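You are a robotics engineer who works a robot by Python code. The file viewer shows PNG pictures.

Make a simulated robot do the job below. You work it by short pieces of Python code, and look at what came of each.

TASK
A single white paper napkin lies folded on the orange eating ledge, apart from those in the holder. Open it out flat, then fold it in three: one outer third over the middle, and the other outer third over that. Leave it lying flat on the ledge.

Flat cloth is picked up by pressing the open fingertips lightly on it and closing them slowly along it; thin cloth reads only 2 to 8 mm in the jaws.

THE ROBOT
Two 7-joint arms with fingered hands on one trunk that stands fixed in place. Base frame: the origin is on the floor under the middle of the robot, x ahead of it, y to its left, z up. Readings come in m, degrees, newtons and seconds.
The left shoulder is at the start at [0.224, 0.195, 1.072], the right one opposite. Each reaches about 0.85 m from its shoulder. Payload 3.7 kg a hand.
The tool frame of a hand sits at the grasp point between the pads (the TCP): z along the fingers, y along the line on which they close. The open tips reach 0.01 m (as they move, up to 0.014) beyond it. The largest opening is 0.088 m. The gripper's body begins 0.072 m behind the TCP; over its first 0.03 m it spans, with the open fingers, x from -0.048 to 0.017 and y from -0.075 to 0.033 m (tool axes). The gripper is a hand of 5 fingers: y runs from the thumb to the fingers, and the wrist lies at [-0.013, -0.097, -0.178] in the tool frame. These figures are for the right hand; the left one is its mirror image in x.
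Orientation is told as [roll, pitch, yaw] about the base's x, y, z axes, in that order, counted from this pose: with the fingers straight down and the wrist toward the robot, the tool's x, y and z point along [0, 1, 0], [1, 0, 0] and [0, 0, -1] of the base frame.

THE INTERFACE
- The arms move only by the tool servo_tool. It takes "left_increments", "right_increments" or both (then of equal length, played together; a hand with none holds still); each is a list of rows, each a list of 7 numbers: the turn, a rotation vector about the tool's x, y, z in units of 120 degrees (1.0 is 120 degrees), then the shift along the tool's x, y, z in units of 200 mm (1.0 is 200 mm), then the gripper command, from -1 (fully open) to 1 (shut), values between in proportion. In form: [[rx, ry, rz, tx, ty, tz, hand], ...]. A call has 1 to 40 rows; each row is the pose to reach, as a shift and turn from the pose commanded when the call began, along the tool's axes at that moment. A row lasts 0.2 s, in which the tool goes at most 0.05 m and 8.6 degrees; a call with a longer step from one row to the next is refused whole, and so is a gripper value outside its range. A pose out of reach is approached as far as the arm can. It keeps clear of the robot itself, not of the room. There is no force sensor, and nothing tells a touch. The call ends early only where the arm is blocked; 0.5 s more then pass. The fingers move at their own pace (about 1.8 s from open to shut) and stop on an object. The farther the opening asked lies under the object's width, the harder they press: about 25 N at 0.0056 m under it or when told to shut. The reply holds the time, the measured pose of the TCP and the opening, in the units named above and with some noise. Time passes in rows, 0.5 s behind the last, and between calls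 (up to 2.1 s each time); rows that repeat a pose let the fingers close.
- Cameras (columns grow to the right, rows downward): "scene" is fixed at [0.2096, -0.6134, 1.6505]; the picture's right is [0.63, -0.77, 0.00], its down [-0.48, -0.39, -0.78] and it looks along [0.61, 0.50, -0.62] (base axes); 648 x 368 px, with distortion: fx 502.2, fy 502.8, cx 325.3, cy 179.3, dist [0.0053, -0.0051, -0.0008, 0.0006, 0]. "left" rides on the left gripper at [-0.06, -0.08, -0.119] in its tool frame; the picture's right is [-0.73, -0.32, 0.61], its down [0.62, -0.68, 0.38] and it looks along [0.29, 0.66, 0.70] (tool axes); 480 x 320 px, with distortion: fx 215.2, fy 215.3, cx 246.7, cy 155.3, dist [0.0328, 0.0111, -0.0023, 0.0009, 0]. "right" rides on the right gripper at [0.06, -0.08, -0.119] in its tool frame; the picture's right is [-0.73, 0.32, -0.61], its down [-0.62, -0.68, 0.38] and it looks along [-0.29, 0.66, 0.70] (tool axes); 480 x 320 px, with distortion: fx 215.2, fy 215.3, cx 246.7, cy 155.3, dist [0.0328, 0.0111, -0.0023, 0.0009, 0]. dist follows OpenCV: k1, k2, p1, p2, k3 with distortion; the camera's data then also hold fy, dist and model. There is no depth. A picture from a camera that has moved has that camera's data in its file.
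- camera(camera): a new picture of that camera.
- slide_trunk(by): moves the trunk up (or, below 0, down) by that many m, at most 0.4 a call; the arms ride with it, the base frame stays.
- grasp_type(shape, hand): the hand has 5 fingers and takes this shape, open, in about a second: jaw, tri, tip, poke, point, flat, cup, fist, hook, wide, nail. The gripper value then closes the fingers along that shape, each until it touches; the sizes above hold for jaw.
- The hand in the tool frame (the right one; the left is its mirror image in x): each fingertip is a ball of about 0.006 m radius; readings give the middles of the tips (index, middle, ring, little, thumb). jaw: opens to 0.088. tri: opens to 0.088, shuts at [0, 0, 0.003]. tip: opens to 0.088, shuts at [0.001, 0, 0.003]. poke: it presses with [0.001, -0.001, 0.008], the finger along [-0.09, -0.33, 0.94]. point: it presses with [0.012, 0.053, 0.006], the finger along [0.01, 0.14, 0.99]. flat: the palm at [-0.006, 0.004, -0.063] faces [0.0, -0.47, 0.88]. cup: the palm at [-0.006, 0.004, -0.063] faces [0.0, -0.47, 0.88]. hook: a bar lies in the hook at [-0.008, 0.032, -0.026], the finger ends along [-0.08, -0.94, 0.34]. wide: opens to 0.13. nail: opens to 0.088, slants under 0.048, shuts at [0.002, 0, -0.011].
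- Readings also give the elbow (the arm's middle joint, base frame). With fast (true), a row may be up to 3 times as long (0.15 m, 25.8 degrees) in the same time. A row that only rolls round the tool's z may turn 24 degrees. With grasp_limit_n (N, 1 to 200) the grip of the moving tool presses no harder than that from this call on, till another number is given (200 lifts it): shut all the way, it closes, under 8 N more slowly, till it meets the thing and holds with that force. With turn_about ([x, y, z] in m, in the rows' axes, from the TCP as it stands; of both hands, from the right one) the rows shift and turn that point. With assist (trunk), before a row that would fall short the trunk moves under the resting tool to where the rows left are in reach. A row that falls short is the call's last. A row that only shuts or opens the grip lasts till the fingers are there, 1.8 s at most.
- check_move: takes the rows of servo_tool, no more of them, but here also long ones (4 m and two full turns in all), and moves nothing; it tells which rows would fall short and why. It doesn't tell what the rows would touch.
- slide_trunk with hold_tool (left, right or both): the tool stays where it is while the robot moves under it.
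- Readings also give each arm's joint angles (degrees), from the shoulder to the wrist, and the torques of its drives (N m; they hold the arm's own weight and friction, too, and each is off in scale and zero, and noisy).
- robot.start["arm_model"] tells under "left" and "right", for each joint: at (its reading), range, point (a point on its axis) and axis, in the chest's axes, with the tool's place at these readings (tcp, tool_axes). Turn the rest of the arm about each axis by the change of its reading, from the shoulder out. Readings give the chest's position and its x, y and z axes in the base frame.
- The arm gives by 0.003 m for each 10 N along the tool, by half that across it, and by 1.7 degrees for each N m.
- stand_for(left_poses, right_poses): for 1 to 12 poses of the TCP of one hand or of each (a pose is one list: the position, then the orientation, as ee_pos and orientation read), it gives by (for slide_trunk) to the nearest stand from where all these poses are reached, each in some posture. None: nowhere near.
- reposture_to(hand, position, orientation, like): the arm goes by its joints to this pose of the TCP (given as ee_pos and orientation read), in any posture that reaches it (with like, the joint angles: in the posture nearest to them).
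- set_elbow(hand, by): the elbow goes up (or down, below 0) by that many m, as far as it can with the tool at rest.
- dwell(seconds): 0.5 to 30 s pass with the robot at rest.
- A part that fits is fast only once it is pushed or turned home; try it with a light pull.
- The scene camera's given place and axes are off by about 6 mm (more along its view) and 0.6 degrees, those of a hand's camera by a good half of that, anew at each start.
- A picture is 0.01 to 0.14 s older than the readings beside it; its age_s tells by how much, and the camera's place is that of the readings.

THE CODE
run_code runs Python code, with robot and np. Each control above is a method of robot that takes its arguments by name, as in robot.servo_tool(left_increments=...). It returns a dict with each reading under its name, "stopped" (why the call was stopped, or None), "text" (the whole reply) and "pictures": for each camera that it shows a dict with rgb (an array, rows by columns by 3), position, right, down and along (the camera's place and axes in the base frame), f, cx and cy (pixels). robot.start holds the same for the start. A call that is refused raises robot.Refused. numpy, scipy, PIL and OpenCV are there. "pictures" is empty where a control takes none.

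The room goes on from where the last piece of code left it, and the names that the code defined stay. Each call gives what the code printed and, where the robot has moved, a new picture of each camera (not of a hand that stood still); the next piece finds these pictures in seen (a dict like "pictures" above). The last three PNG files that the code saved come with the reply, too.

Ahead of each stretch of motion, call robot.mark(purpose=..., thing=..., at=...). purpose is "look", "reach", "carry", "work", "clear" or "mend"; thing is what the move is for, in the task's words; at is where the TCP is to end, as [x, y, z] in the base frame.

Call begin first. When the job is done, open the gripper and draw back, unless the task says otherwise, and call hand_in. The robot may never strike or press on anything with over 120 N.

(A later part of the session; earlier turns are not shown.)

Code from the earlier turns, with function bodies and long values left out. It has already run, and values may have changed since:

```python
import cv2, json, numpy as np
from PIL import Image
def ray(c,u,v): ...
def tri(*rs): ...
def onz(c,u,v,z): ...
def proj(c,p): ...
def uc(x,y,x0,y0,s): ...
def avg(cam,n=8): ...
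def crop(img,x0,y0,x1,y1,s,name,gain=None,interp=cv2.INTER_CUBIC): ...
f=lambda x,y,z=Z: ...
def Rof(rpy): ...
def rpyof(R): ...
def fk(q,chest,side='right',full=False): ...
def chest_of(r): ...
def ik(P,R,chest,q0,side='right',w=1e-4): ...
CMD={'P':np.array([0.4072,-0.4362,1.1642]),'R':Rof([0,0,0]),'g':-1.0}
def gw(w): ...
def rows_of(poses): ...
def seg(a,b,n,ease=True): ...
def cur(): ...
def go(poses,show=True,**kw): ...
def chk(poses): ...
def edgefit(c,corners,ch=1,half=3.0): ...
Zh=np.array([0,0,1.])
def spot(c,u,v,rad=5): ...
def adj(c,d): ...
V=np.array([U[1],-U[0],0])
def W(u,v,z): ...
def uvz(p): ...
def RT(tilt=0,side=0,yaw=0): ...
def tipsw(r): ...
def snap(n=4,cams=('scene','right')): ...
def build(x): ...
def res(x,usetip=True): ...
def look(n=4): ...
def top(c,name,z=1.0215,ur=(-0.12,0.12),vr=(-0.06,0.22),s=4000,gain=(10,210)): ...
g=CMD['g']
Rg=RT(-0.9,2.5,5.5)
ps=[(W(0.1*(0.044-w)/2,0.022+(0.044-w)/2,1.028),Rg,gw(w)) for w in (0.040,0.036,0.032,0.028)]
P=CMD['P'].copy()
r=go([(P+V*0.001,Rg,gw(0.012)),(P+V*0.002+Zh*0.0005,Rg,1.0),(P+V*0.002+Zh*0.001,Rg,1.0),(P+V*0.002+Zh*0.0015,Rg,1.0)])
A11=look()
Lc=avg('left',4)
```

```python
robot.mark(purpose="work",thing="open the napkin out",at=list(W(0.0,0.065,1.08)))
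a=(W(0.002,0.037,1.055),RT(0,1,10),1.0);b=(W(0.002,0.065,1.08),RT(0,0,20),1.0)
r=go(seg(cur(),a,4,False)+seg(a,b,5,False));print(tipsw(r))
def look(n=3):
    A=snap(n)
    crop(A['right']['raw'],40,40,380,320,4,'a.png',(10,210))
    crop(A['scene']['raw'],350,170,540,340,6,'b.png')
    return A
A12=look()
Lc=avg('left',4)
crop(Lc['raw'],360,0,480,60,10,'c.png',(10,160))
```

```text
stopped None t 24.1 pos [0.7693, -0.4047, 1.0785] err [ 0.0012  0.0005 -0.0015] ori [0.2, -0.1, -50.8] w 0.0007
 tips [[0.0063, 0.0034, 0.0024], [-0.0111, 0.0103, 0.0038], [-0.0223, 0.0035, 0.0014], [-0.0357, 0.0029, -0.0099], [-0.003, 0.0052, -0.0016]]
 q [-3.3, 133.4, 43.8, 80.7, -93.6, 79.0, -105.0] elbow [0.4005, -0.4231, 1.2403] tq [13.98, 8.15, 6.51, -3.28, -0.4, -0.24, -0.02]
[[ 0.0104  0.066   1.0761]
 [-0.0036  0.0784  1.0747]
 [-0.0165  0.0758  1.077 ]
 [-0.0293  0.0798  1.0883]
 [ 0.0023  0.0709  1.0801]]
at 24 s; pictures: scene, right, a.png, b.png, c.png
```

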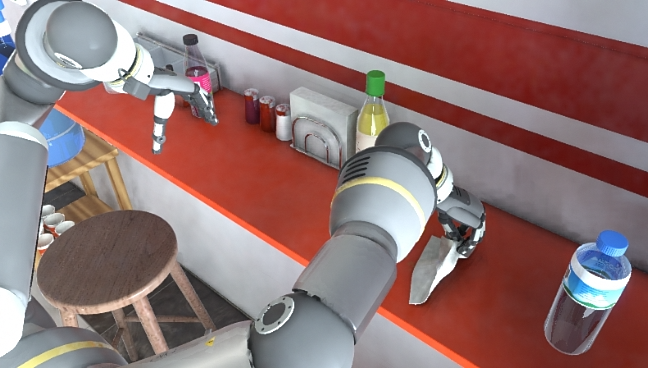

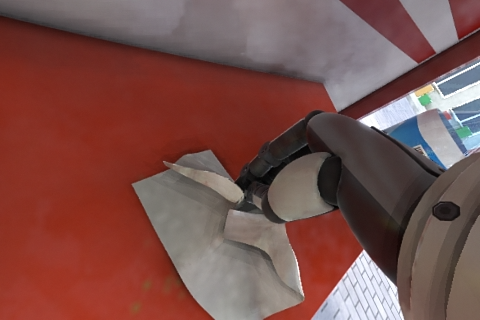

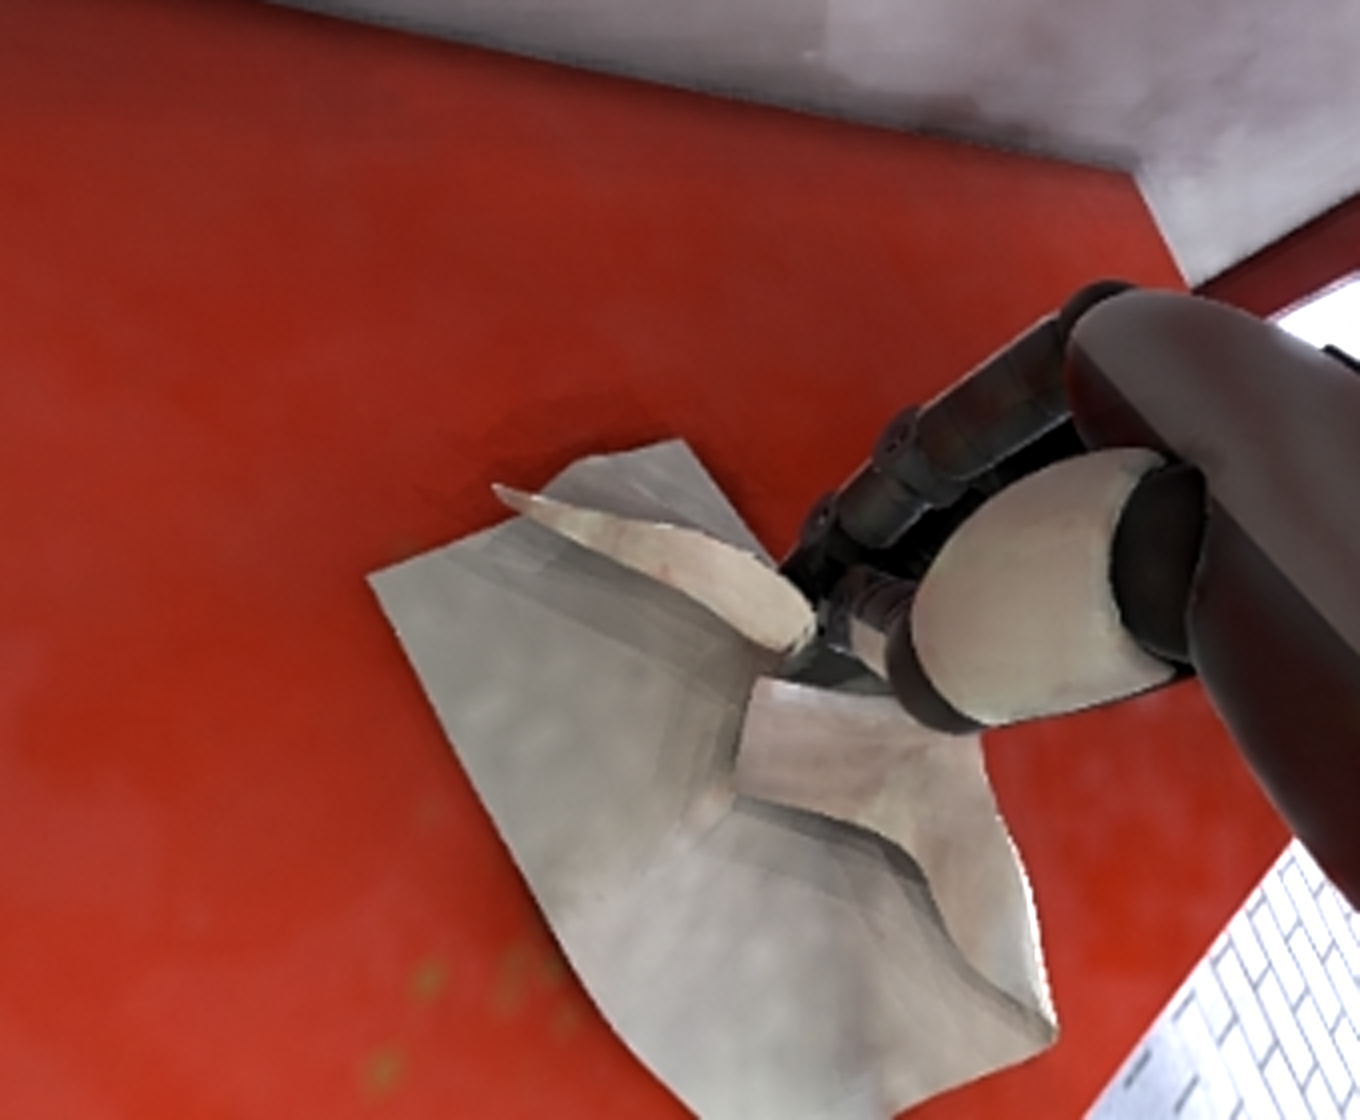

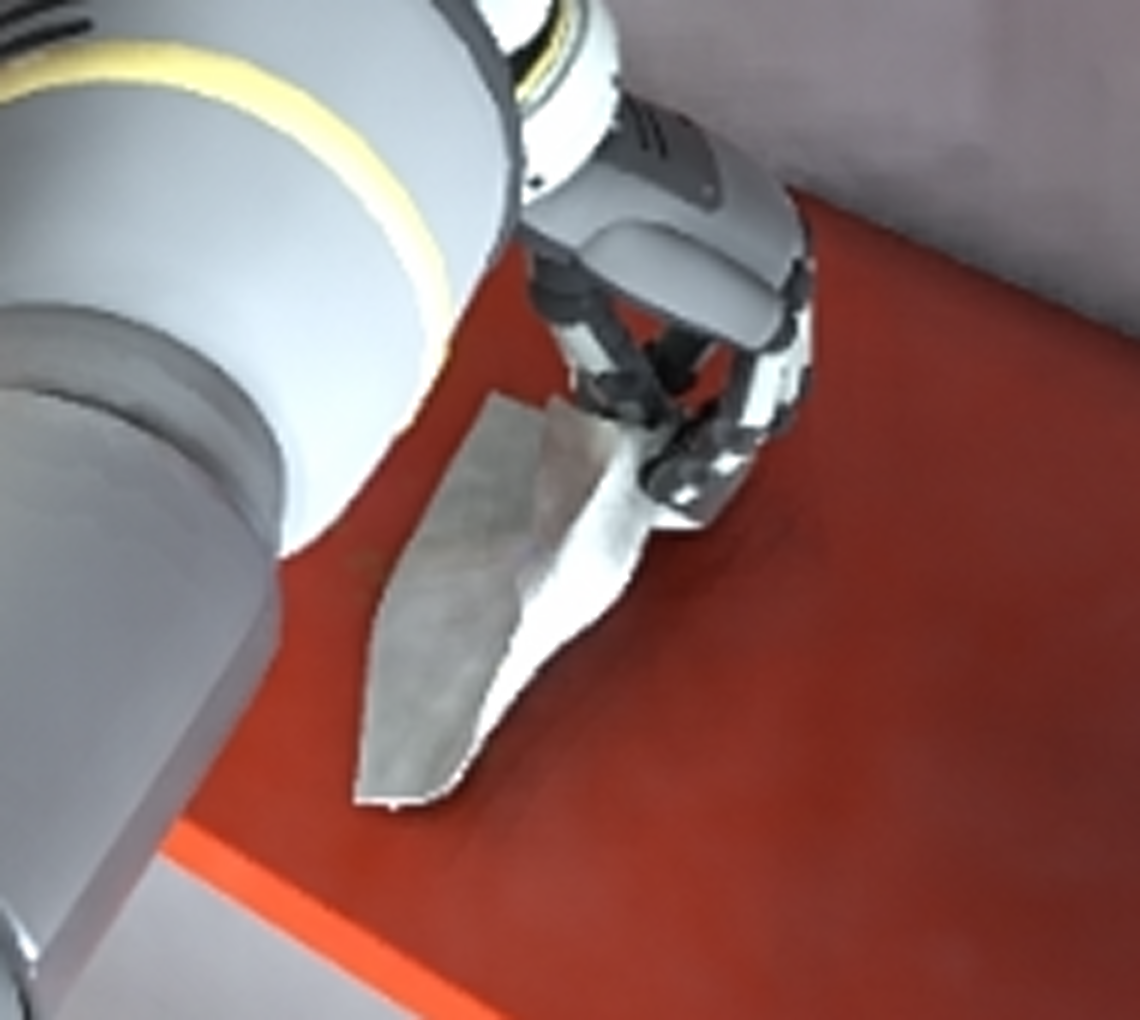

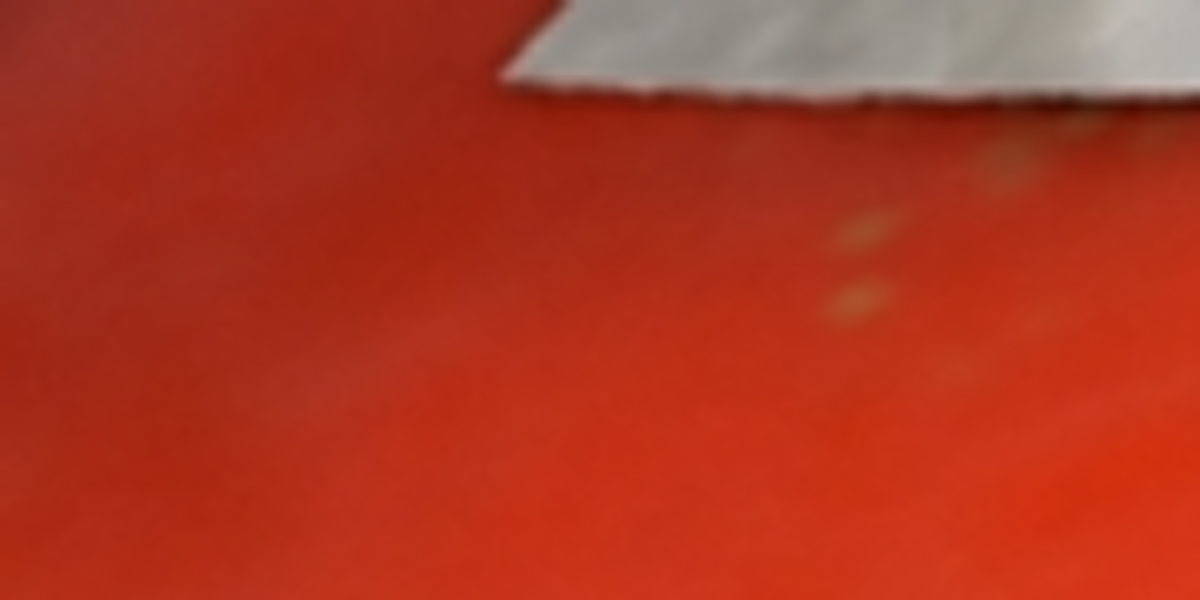

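```python
def epi(A,pts,x0=40,y0=40,s=4,box=(350,170,540,340),S_=6,name='b.png'):
    im=cv2.resize(A['scene']['rgb'][box[1]:box[3],box[0]:box[2]],None,fx=S_,fy=S_,interpolation=cv2.INTER_CUBIC)
    for n,p in pts.items():
        zs=np.arange(1.02,1.125,0.01);q=proj(A['scene'],np.array([onz(A['right'],*uc(*p,x0,y0,s),z) for z in zs]))
        q=(q-np.array(box[:2])+.5)*S_
        for k,t in enumerate(q): cv2.circle(im,tuple(t.astype(int)),3 if k%5 else 5,(0,255,0) if k%5 else (0,0,255),-1)
        cv2.putText(im,n,tuple((q[0]+[6,6]).astype(int)),0,.7,(255,255,0),2)
    Image.fromarray(im).save(name)
pts={'A':(366,577),'At':(494,484),'B':(682,438),'C':(1057,1035),'Dt':(733,797),'k':(757,678)}
epi(A12,pts)
for n,p in pts.items(): print(n,[uvz(onz(A12['right'],*uc(*p,40,40,4),z)) for z in (1.022,1.05,1.08)])
for t in (30,45,60):
    print(t,chk(seg(cur(),(W(0.02,0.11,1.06),RT(t,0,20),1.0),10)))
```

```text
A [array([0.0574, 0.027 , 1.022 ]), array([0.0535, 0.0174, 1.05  ]), array([0.0494, 0.0071, 1.08  ])]
At [array([0.0614, 0.0594, 1.022 ]), array([0.0569, 0.0447, 1.05  ]), array([0.0521, 0.0289, 1.08  ])]
B [array([0.0485, 0.1095, 1.022 ]), array([0.046 , 0.0869, 1.05  ]), array([0.0433, 0.0627, 1.08  ])]
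C [array([-0.1331,  0.0954,  1.022 ]), array([-0.1071,  0.075 ,  1.05  ]), array([-0.0791,  0.0532,  1.08  ])]
Dt [array([-0.0265,  0.0611,  1.022 ]), array([-0.0172,  0.0461,  1.05  ]), array([-0.0072,  0.03  ,  1.08  ])]
k [array([-0.0112,  0.0847,  1.022 ]), array([-0.0043,  0.066 ,  1.05  ]), array([0.0031, 0.046 , 1.08  ])]
30 right hand would fall short: row 9, 10 (row 9: joint 2 at its end (1 is at the shoulder); short by 0.003 m and 2.0 degrees; the last pose is in reach with the trunk moved by -0.05 m; with assist the robot looks for a place from which the rows are in reach)
right fingertips at the last pose, as now bent (base frame): [[0.806, -0.439, 1.056], [0.796, -0.454, 1.051], [0.785, -0.459, 1.056], [0.778, -0.471, 1.066], [0.802, -0.448, 1.058]]
45 right hand would fall short: row 7, 8, 9, 10 (row 7: joint 2 at its end (1 is at the shoulder); short by 0.005 m and 4.0 degrees; no clear posture reaches the last pose from here; with assist the robot looks for a place from which the rows are in reach)
right fingertips at the last pose, as now bent (base frame): [[0.806, -0.439, 1.056], [0.795, -0.452, 1.049], [0.784, -0.458, 1.056], [0.779, -0.472, 1.064], [0.801, -0.448, 1.057]]
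60 right hand would fall short: row 6, 7, 8, 9, 10 (row 6: joint 2 at its end (1 is at the shoulder); short by 0.006 m and 7.0 degrees; no clear posture reaches the last pose from here; with assist the robot looks for a place from which the rows are in reach)
right fingertips at the last pose, as now bent (base frame): [[0.805, -0.438, 1.056], [0.793, -0.45, 1.049], [0.784, -0.457, 1.055], [0.779, -0.473, 1.062], [0.801, -0.447, 1.056]]
at 24 s; pictures: scene, b.png
```

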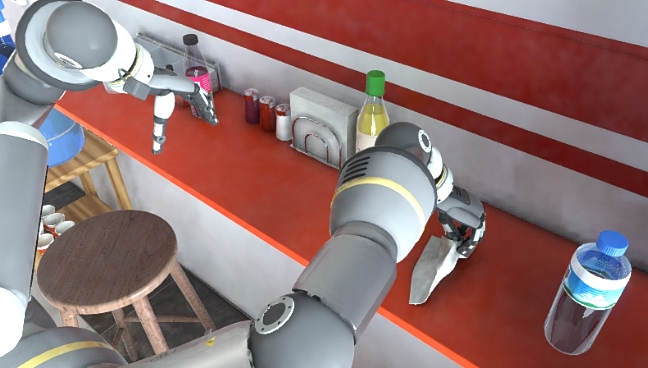

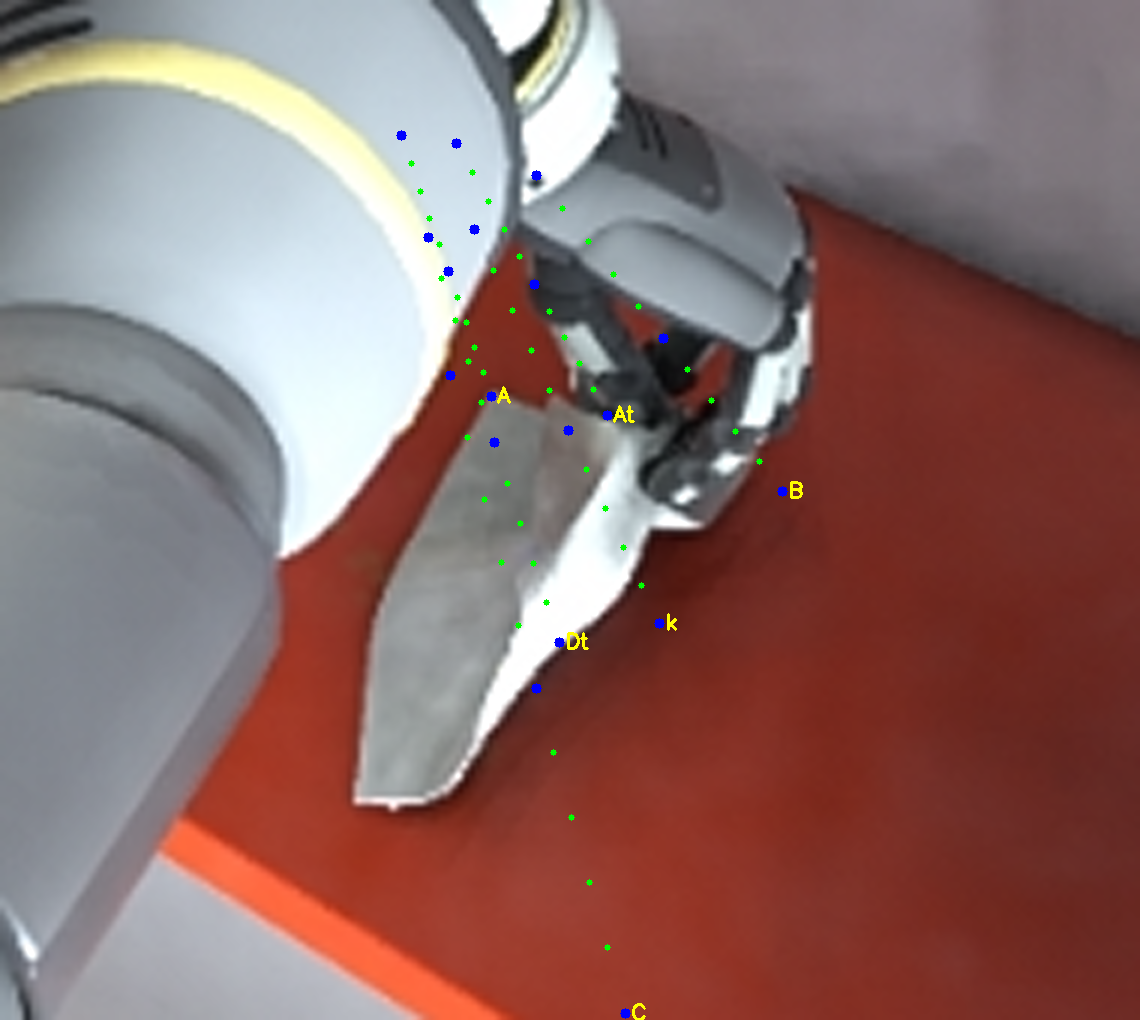

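```python
robot.mark(purpose="work",thing="open the napkin out",at=list(W(0.01,0.115,1.165)))
b=(W(0.01,0.115,1.165),RT(0,0,20),1.0)
print(chk(seg(cur(),b,8)))
r=go(seg(cur(),b,8));print(tipsw(r))
def look(n=3,box=(350,130,540,340)):
    A=snap(n)
    crop(A['right']['raw'],40,40,380,320,4,'a.png',(10,210))
    crop(A['scene']['raw'],*box,6,'b.png')
    return A
A13=look(box=(390,130,580,340))
```

```text
every row is in reach
right fingertips at the last pose, as now bent (base frame): [[0.799, -0.449, 1.162], [0.791, -0.465, 1.16], [0.778, -0.468, 1.163], [0.767, -0.475, 1.174], [0.794, -0.456, 1.166]]
stopped None t 26.1 pos [0.792, -0.452, 1.1639] err [-0.0001 -0.0023 -0.0011] ori [0.2, 0.0, -50.8] w 0.0007
 tips [[0.0063, 0.0034, 0.0024], [-0.0111, 0.0103, 0.0038], [-0.0223, 0.0035, 0.0014], [-0.0357, 0.0029, -0.0099], [-0.003, 0.0052, -0.0016]]
 q [-5.1, 140.8, 46.1, 55.1, -86.5, 81.6, -124.7] elbow [0.4237, -0.3876, 1.256] tq [14.95, 8.24, 5.0, -3.03, -0.35, -0.41, 0.04]
[[ 0.0162  0.1181  1.1615]
 [ 0.0022  0.1306  1.1601]
 [-0.0107  0.128   1.1624]
 [-0.0235  0.132   1.1737]
 [ 0.0081  0.123   1.1655]]
at 26 s; pictures: scene, right, a.png, b.png
```

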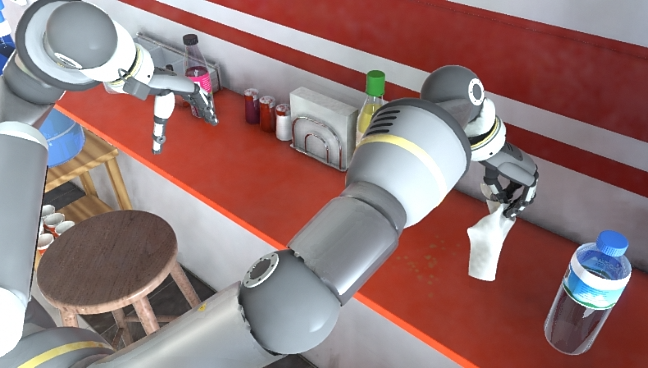

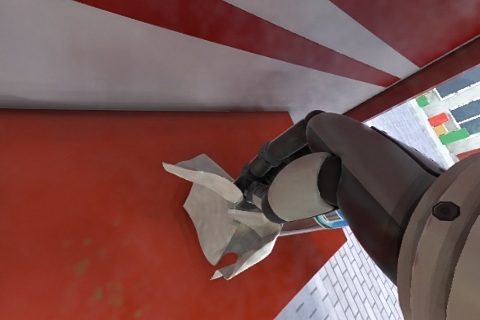

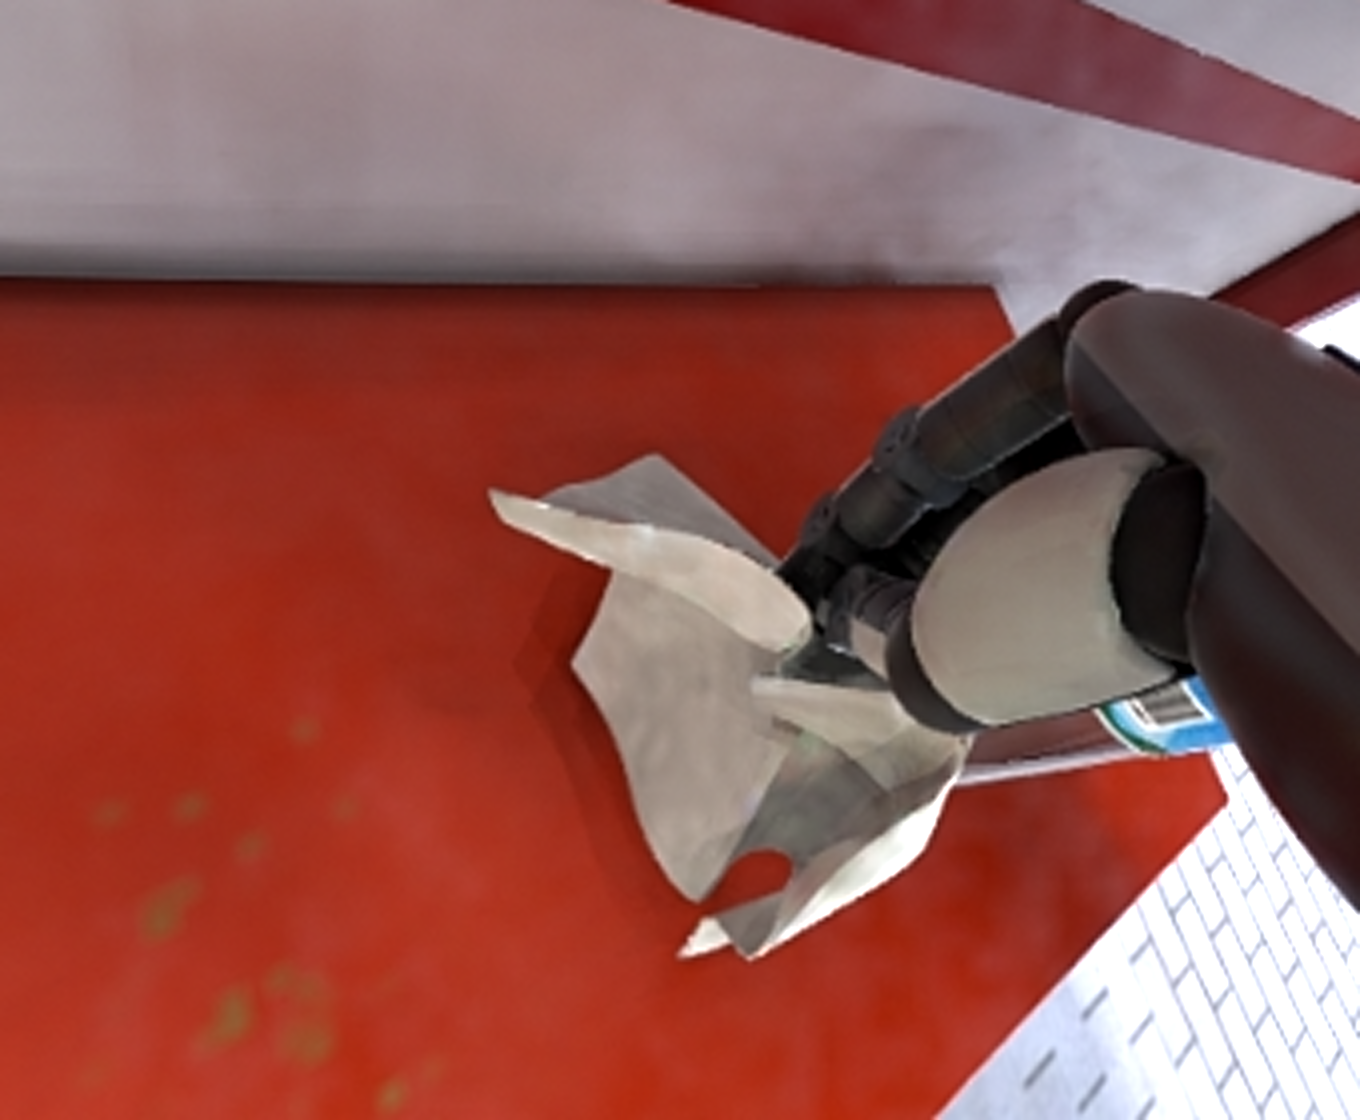

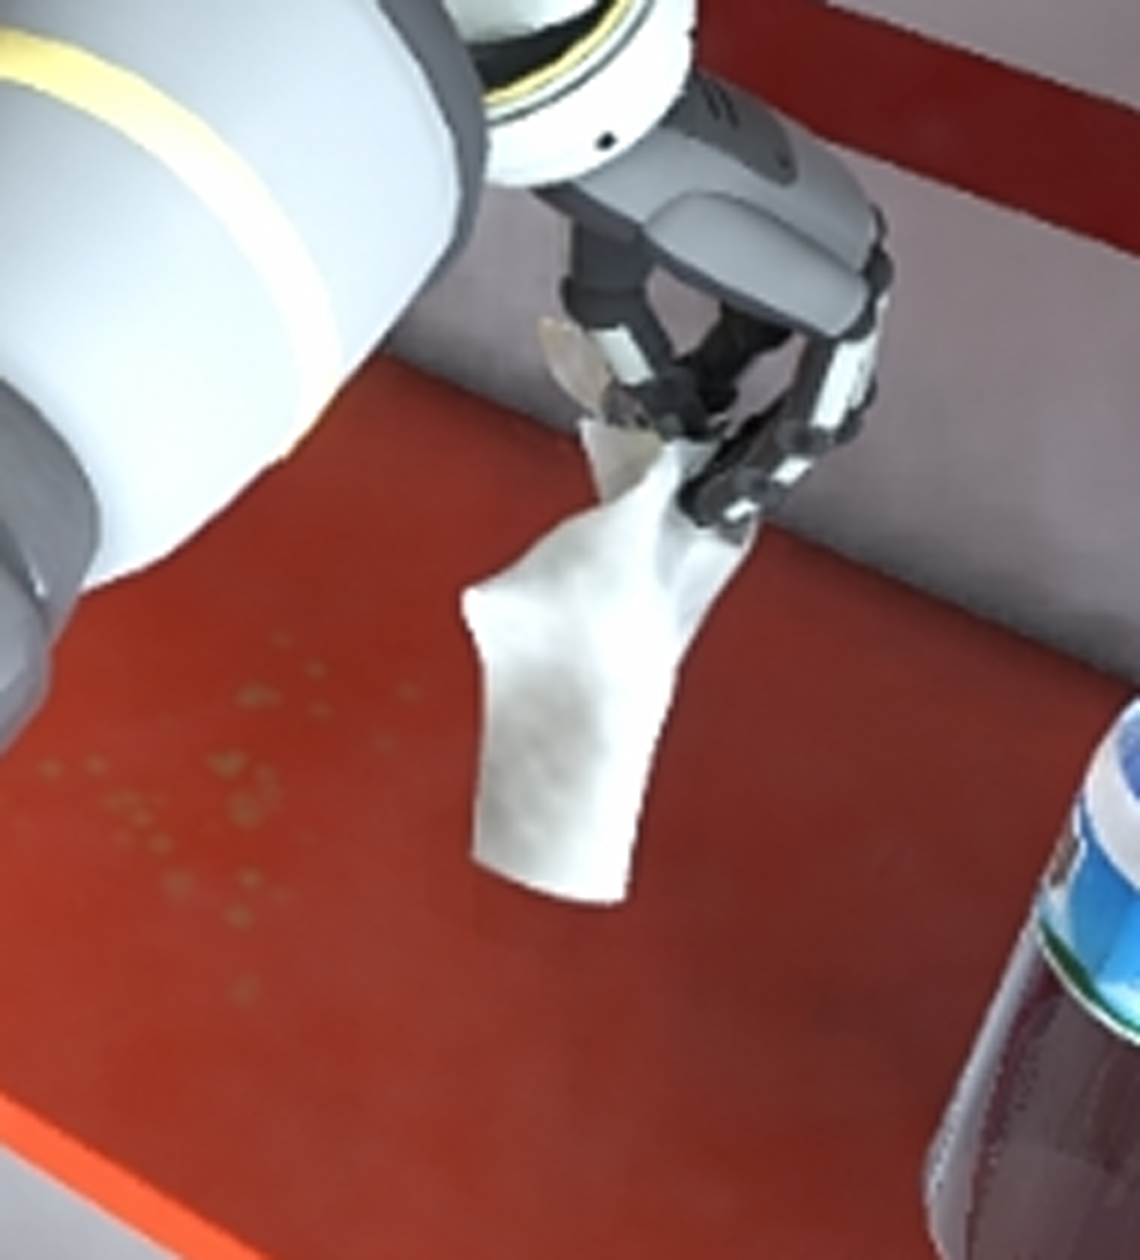

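```python
pts={'A':(572,662),'At':(490,490),'B':(657,455),'C':(750,960),'D':(678,957),'f':(700,903),'k':(752,682),'n':(790,860),'Dt':(778,722)}
epi_z=None
def epi(A,pts,x0=40,y0=40,s=4,box=(350,170,540,340),S_=6,name='b.png',z0=1.02,z1=1.125):
    im=cv2.resize(A['scene']['rgb'][box[1]:box[3],box[0]:box[2]],None,fx=S_,fy=S_,interpolation=cv2.INTER_CUBIC)
    for n,p in pts.items():
        zs=np.arange(z0,z1,0.01);q=proj(A['scene'],np.array([onz(A['right'],*uc(*p,x0,y0,s),z) for z in zs]))
        q=(q-np.array(box[:2])+.5)*S_
        for k,t in enumerate(q): cv2.circle(im,tuple(t.astype(int)),3 if k%5 else 5,(0,255,0) if k%5 else (0,0,255),-1)
        cv2.putText(im,n,tuple((q[0]+[6,6]).astype(int)),0,.7,(255,255,0),2)
    Image.fromarray(im).save(name)
epi(A13,pts,box=(420,150,570,340),S_=7,z1=1.185)
for n,p in pts.items(): print(n,[uvz(onz(A13['right'],*uc(*p,40,40,4),z)).round(3) for z in (1.03,1.05,1.07,1.12,1.16)])
crop(A13['right']['raw'],150,140,300,290,8,'a.png',(10,230))
```

```text
A [array([0.022, 0.136, 1.03 ]), array([0.024, 0.126, 1.05 ]), array([0.025, 0.117, 1.07 ]), array([0.029, 0.093, 1.12 ]), array([0.032, 0.074, 1.16 ])]
At [array([0.08 , 0.147, 1.03 ]), array([0.077, 0.137, 1.05 ]), array([0.074, 0.127, 1.07 ]), array([0.066, 0.101, 1.12 ]), array([0.06, 0.08, 1.16])]
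B [array([0.062, 0.207, 1.03 ]), array([0.061, 0.192, 1.05 ]), array([0.059, 0.177, 1.07 ]), array([0.055, 0.139, 1.12 ]), array([0.051, 0.109, 1.16 ])]
C [array([-0.082,  0.125,  1.03 ]), array([-0.072,  0.117,  1.05 ]), array([-0.062,  0.108,  1.07 ]), array([-0.038,  0.087,  1.12 ]), array([-0.019,  0.069,  1.16 ])]
D [array([-0.063,  0.109,  1.03 ]), array([-0.055,  0.102,  1.05 ]), array([-0.047,  0.095,  1.07 ]), array([-0.026,  0.076,  1.12 ]), array([-0.01 ,  0.062,  1.16 ])]
f [array([-0.058,  0.123,  1.03 ]), array([-0.05 ,  0.115,  1.05 ]), array([-0.043,  0.107,  1.07 ]), array([-0.023,  0.085,  1.12 ]), array([-0.008,  0.068,  1.16 ])]
k [array([-0.022,  0.183,  1.03 ]), array([-0.017,  0.17 ,  1.05 ]), array([-0.012,  0.157,  1.07 ]), array([0.   , 0.124, 1.12 ]), array([0.01 , 0.098, 1.16 ])]
n [array([-0.073,  0.155,  1.03 ]), array([-0.064,  0.144,  1.05 ]), array([-0.055,  0.133,  1.07 ]), array([-0.033,  0.106,  1.12 ]), array([-0.015,  0.084,  1.16 ])]
Dt [array([-0.039,  0.182,  1.03 ]), array([-0.032,  0.169,  1.05 ]), array([-0.026,  0.156,  1.07 ]), array([-0.011,  0.123,  1.12 ]), array([0.002, 0.097, 1.16 ])]
at 26 s; pictures: b.png, a.png
```

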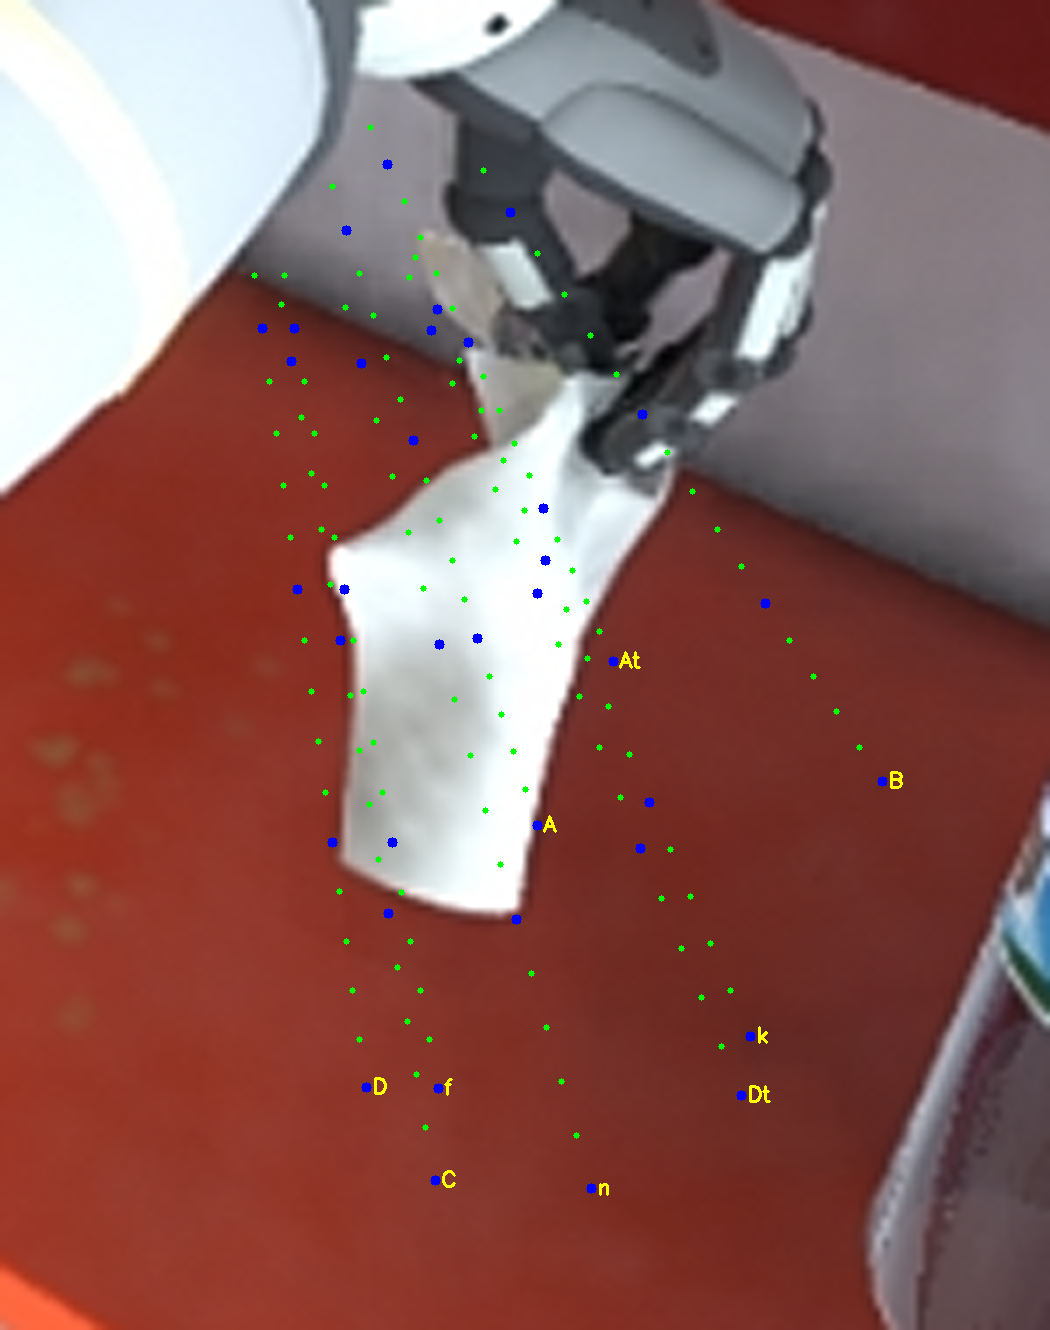

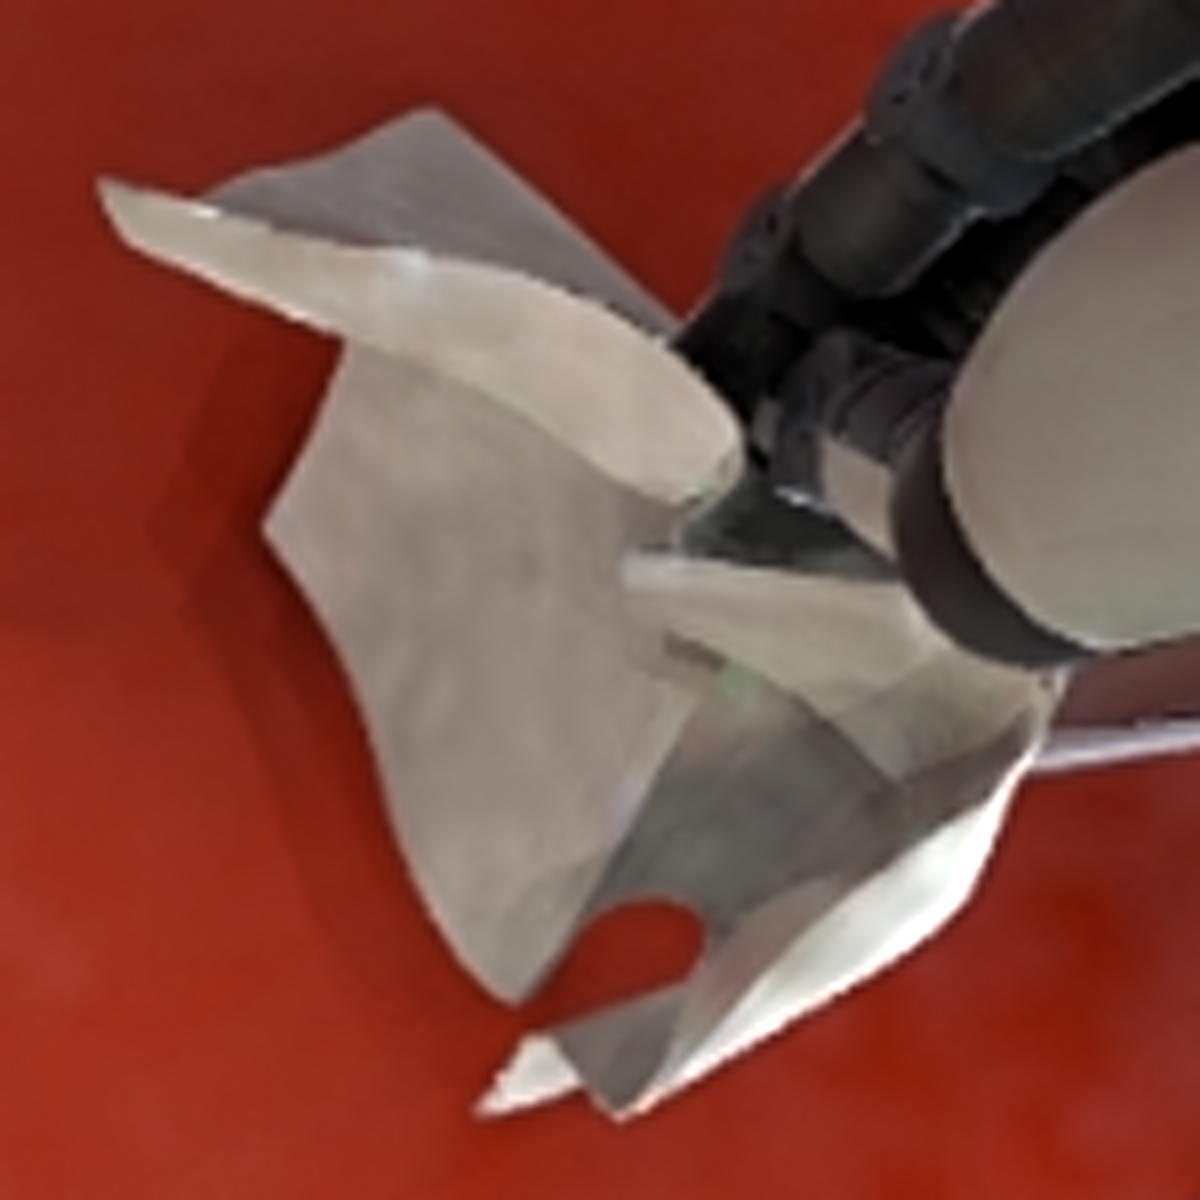

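```python
robot.mark(purpose="work",thing="lay the napkin out open",at=list(W(0.03,0.005,1.075)))
a=(W(0.005,0.115,1.14),RT(0,0,45),1.0);b=(W(0.012,0.075,1.105),RT(0,0,48),1.0);c=(W(0.03,0.005,1.075),RT(0,0,48),1.0)
ps=seg(cur(),a,5,False)+seg(a,b,4,False)+seg(b,c,6,False)
print(chk(ps))
r=go(ps);print(tipsw(r))
A14=look(box=(350,150,540,340))
Lc=avg('left',4)
crop(Lc['raw'],340,0,480,80,9,'c.png',(10,200))
```

```text
every row is in reach
right fingertips at the last pose, as now bent (base frame): [[0.78, -0.335, 1.072], [0.78, -0.354, 1.07], [0.77, -0.362, 1.073], [0.764, -0.374, 1.084], [0.779, -0.344, 1.076]]
stopped None t 29.6 pos [0.7747, -0.3402, 1.074] err [ 0.     -0.0009 -0.001 ] ori [0.2, 0.1, -22.5] w 0.0
 tips [[0.0061, 0.0028, 0.0029], [-0.0115, 0.011, 0.0056], [-0.0223, 0.0035, 0.0014], [-0.0352, 0.0022, -0.0104], [-0.003, 0.0052, -0.0016]]
 q [-7.8, 130.4, 51.0, 87.1, -91.8, 68.3, -124.2] elbow [0.3965, -0.4349, 1.2312] tq [14.24, 7.18, 6.98, -2.97, -0.22, -0.32, -0.08]
[[0.0359 0.0032 1.0711]
 [0.0303 0.0217 1.0683]
 [0.0175 0.0248 1.0725]
 [0.0079 0.0336 1.0843]
 [0.0316 0.0116 1.0756]]
at 30 s; pictures: scene, right, a.png, b.png, c.png
```

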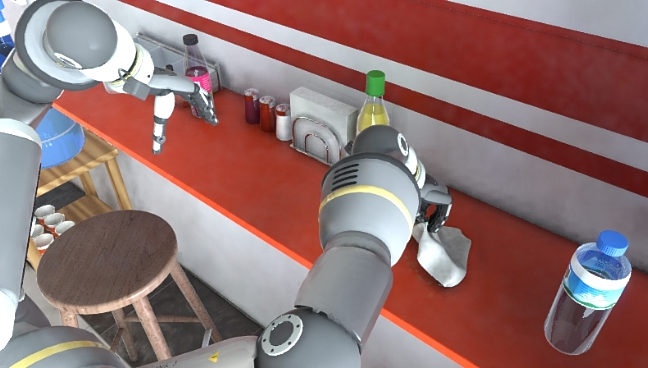

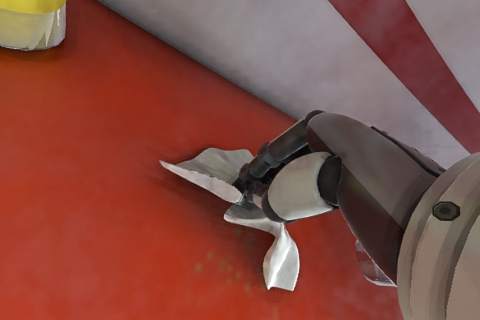

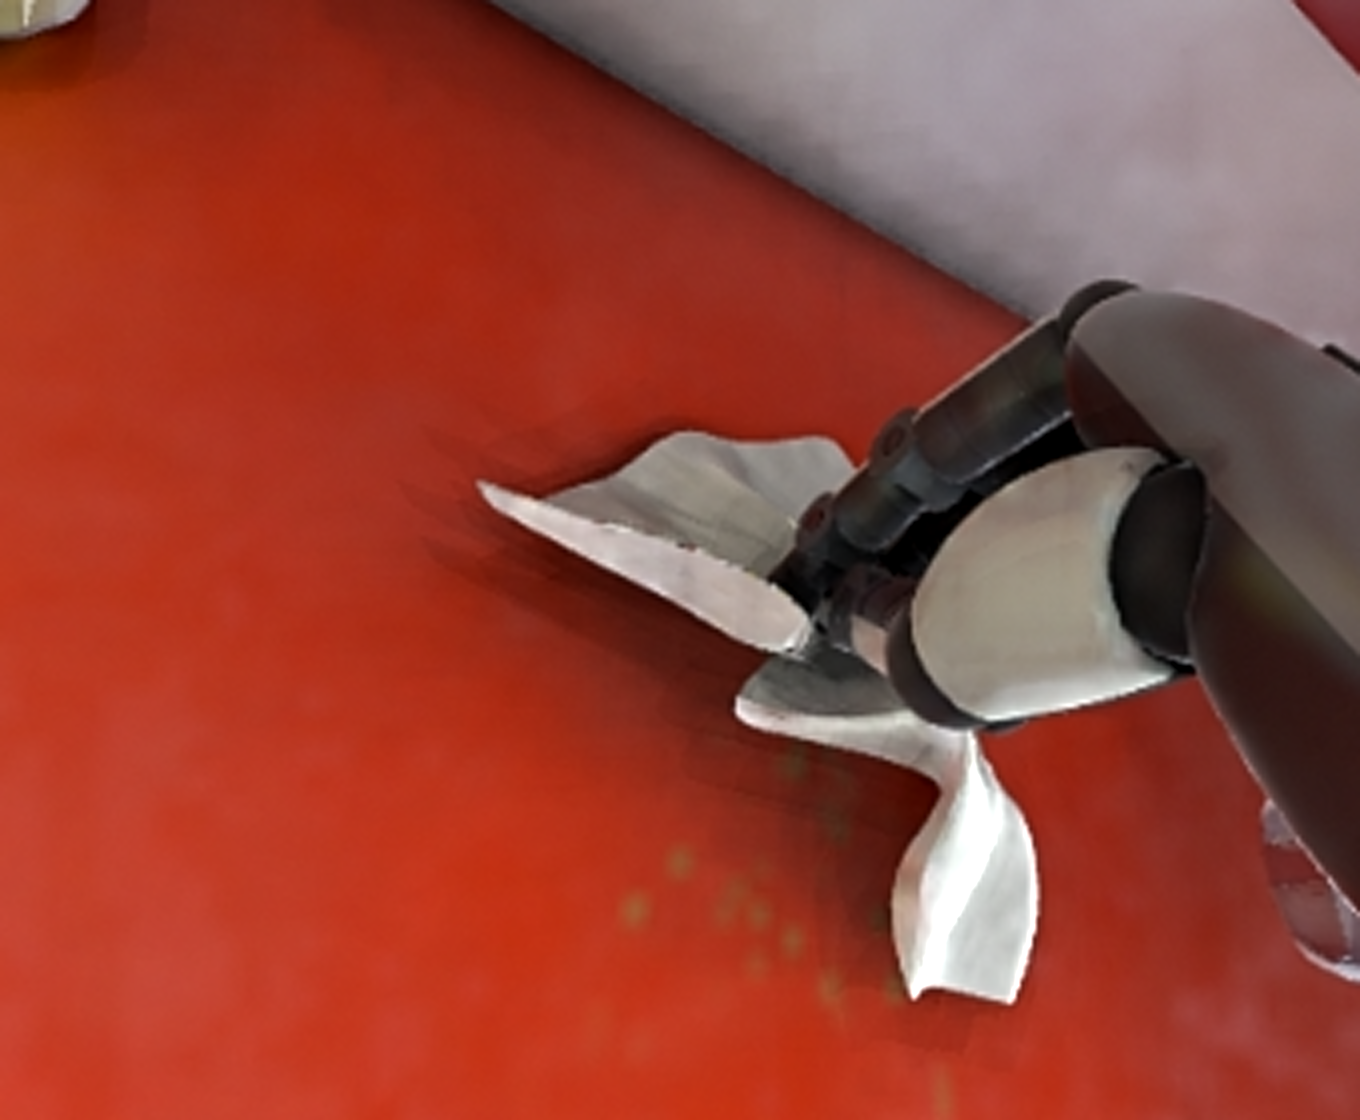

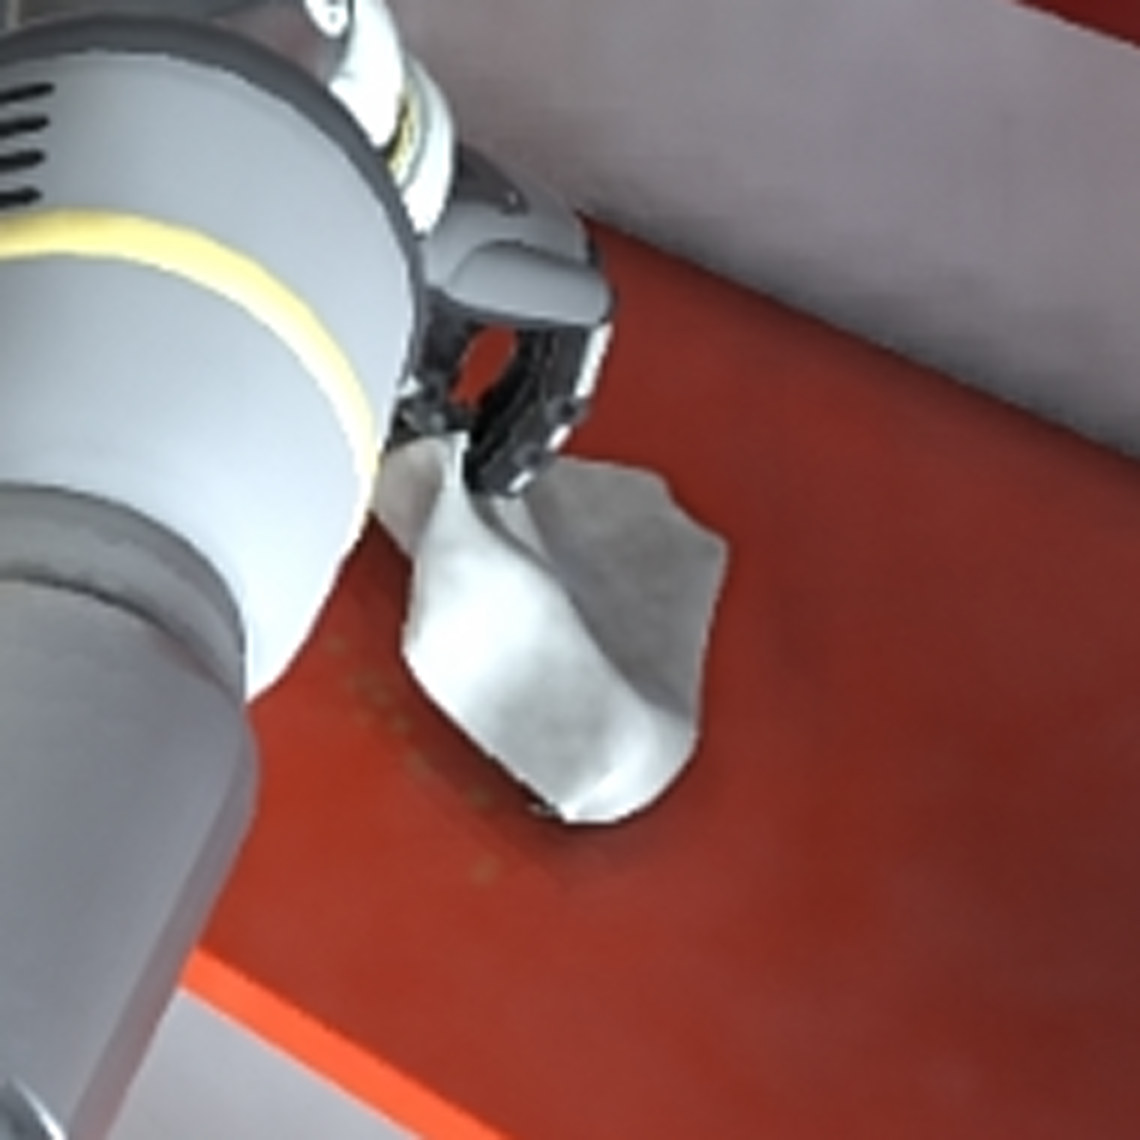

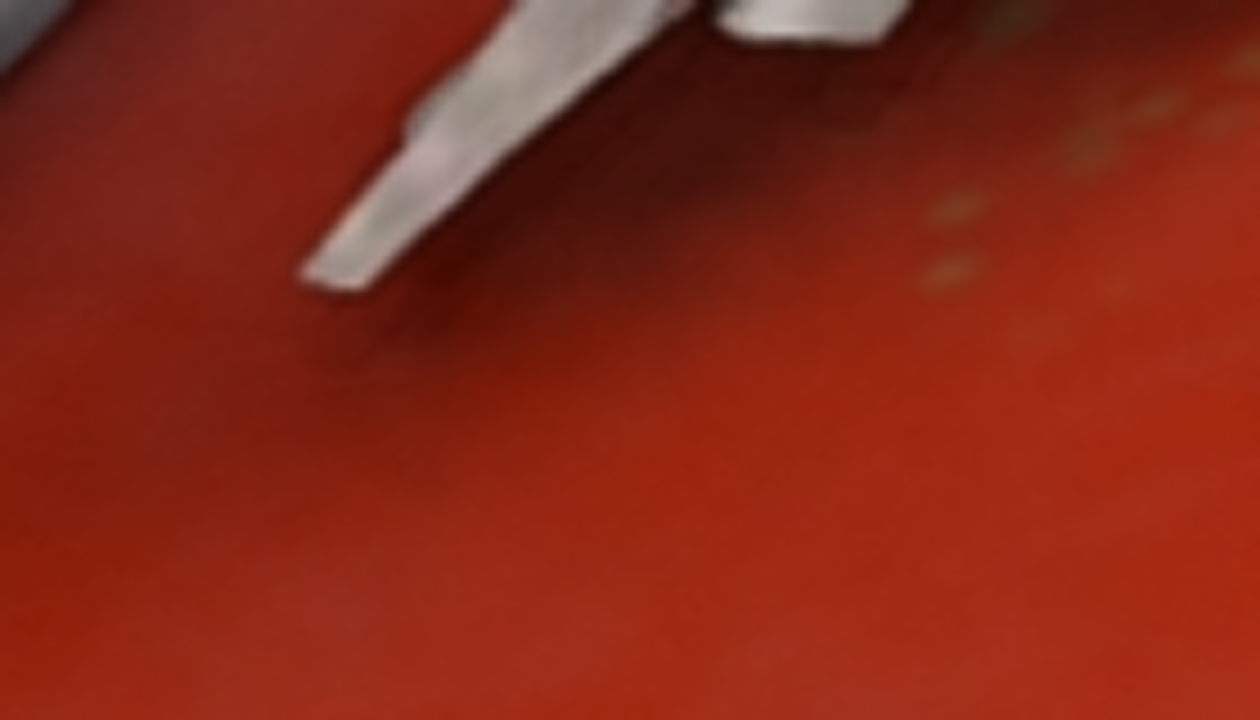

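```python
robot.mark(purpose="clear",thing="napkin",at=list(W(0.03,0.005,1.09)))
Rr=RT(0,0,48);P=CMD['P'].copy()
ps=[(P,Rr,gw(0.012)),(P,Rr,gw(0.024)),(P+Zh*0.002,Rr,gw(0.036)),(P+Zh*0.005,Rr,gw(0.044)),(P+Zh*0.01,Rr,gw(0.044)),(P+Zh*0.015,Rr,gw(0.044))]
r=go(ps);print(tipsw(r))
A15=look(box=(350,170,540,340))
top(A15['scene'],'c.png',vr=(-0.10,0.20),ur=(-0.12,0.16),s=3500,gain=(10,250));
```

```text
stopped None t 32.3 pos [0.7739, -0.3403, 1.0887] err [-0.0008 -0.001  -0.0013] ori [0.2, 0.1, -22.5] w 0.042
 tips [[0.0048, 0.0278, 0.0037], [-0.009, 0.0278, 0.0036], [-0.0239, 0.0277, -0.0008], [-0.0365, 0.0301, -0.0104], [-0.0007, -0.0284, 0.0027]]
 q [-6.9, 131.1, 51.5, 85.4, -90.3, 69.4, -125.9] elbow [0.3976, -0.4312, 1.239] tq [14.75, 7.51, 6.58, -2.93, -0.34, -0.22, 0.03]
[[ 0.0529  0.0206  1.085 ]
 [ 0.0437  0.0309  1.085 ]
 [ 0.0337  0.042   1.0894]
 [ 0.027   0.053   1.0989]
 [ 0.0073 -0.0127  1.086 ]]
at 32 s; pictures: scene, right, a.png, b.png, c.png
```

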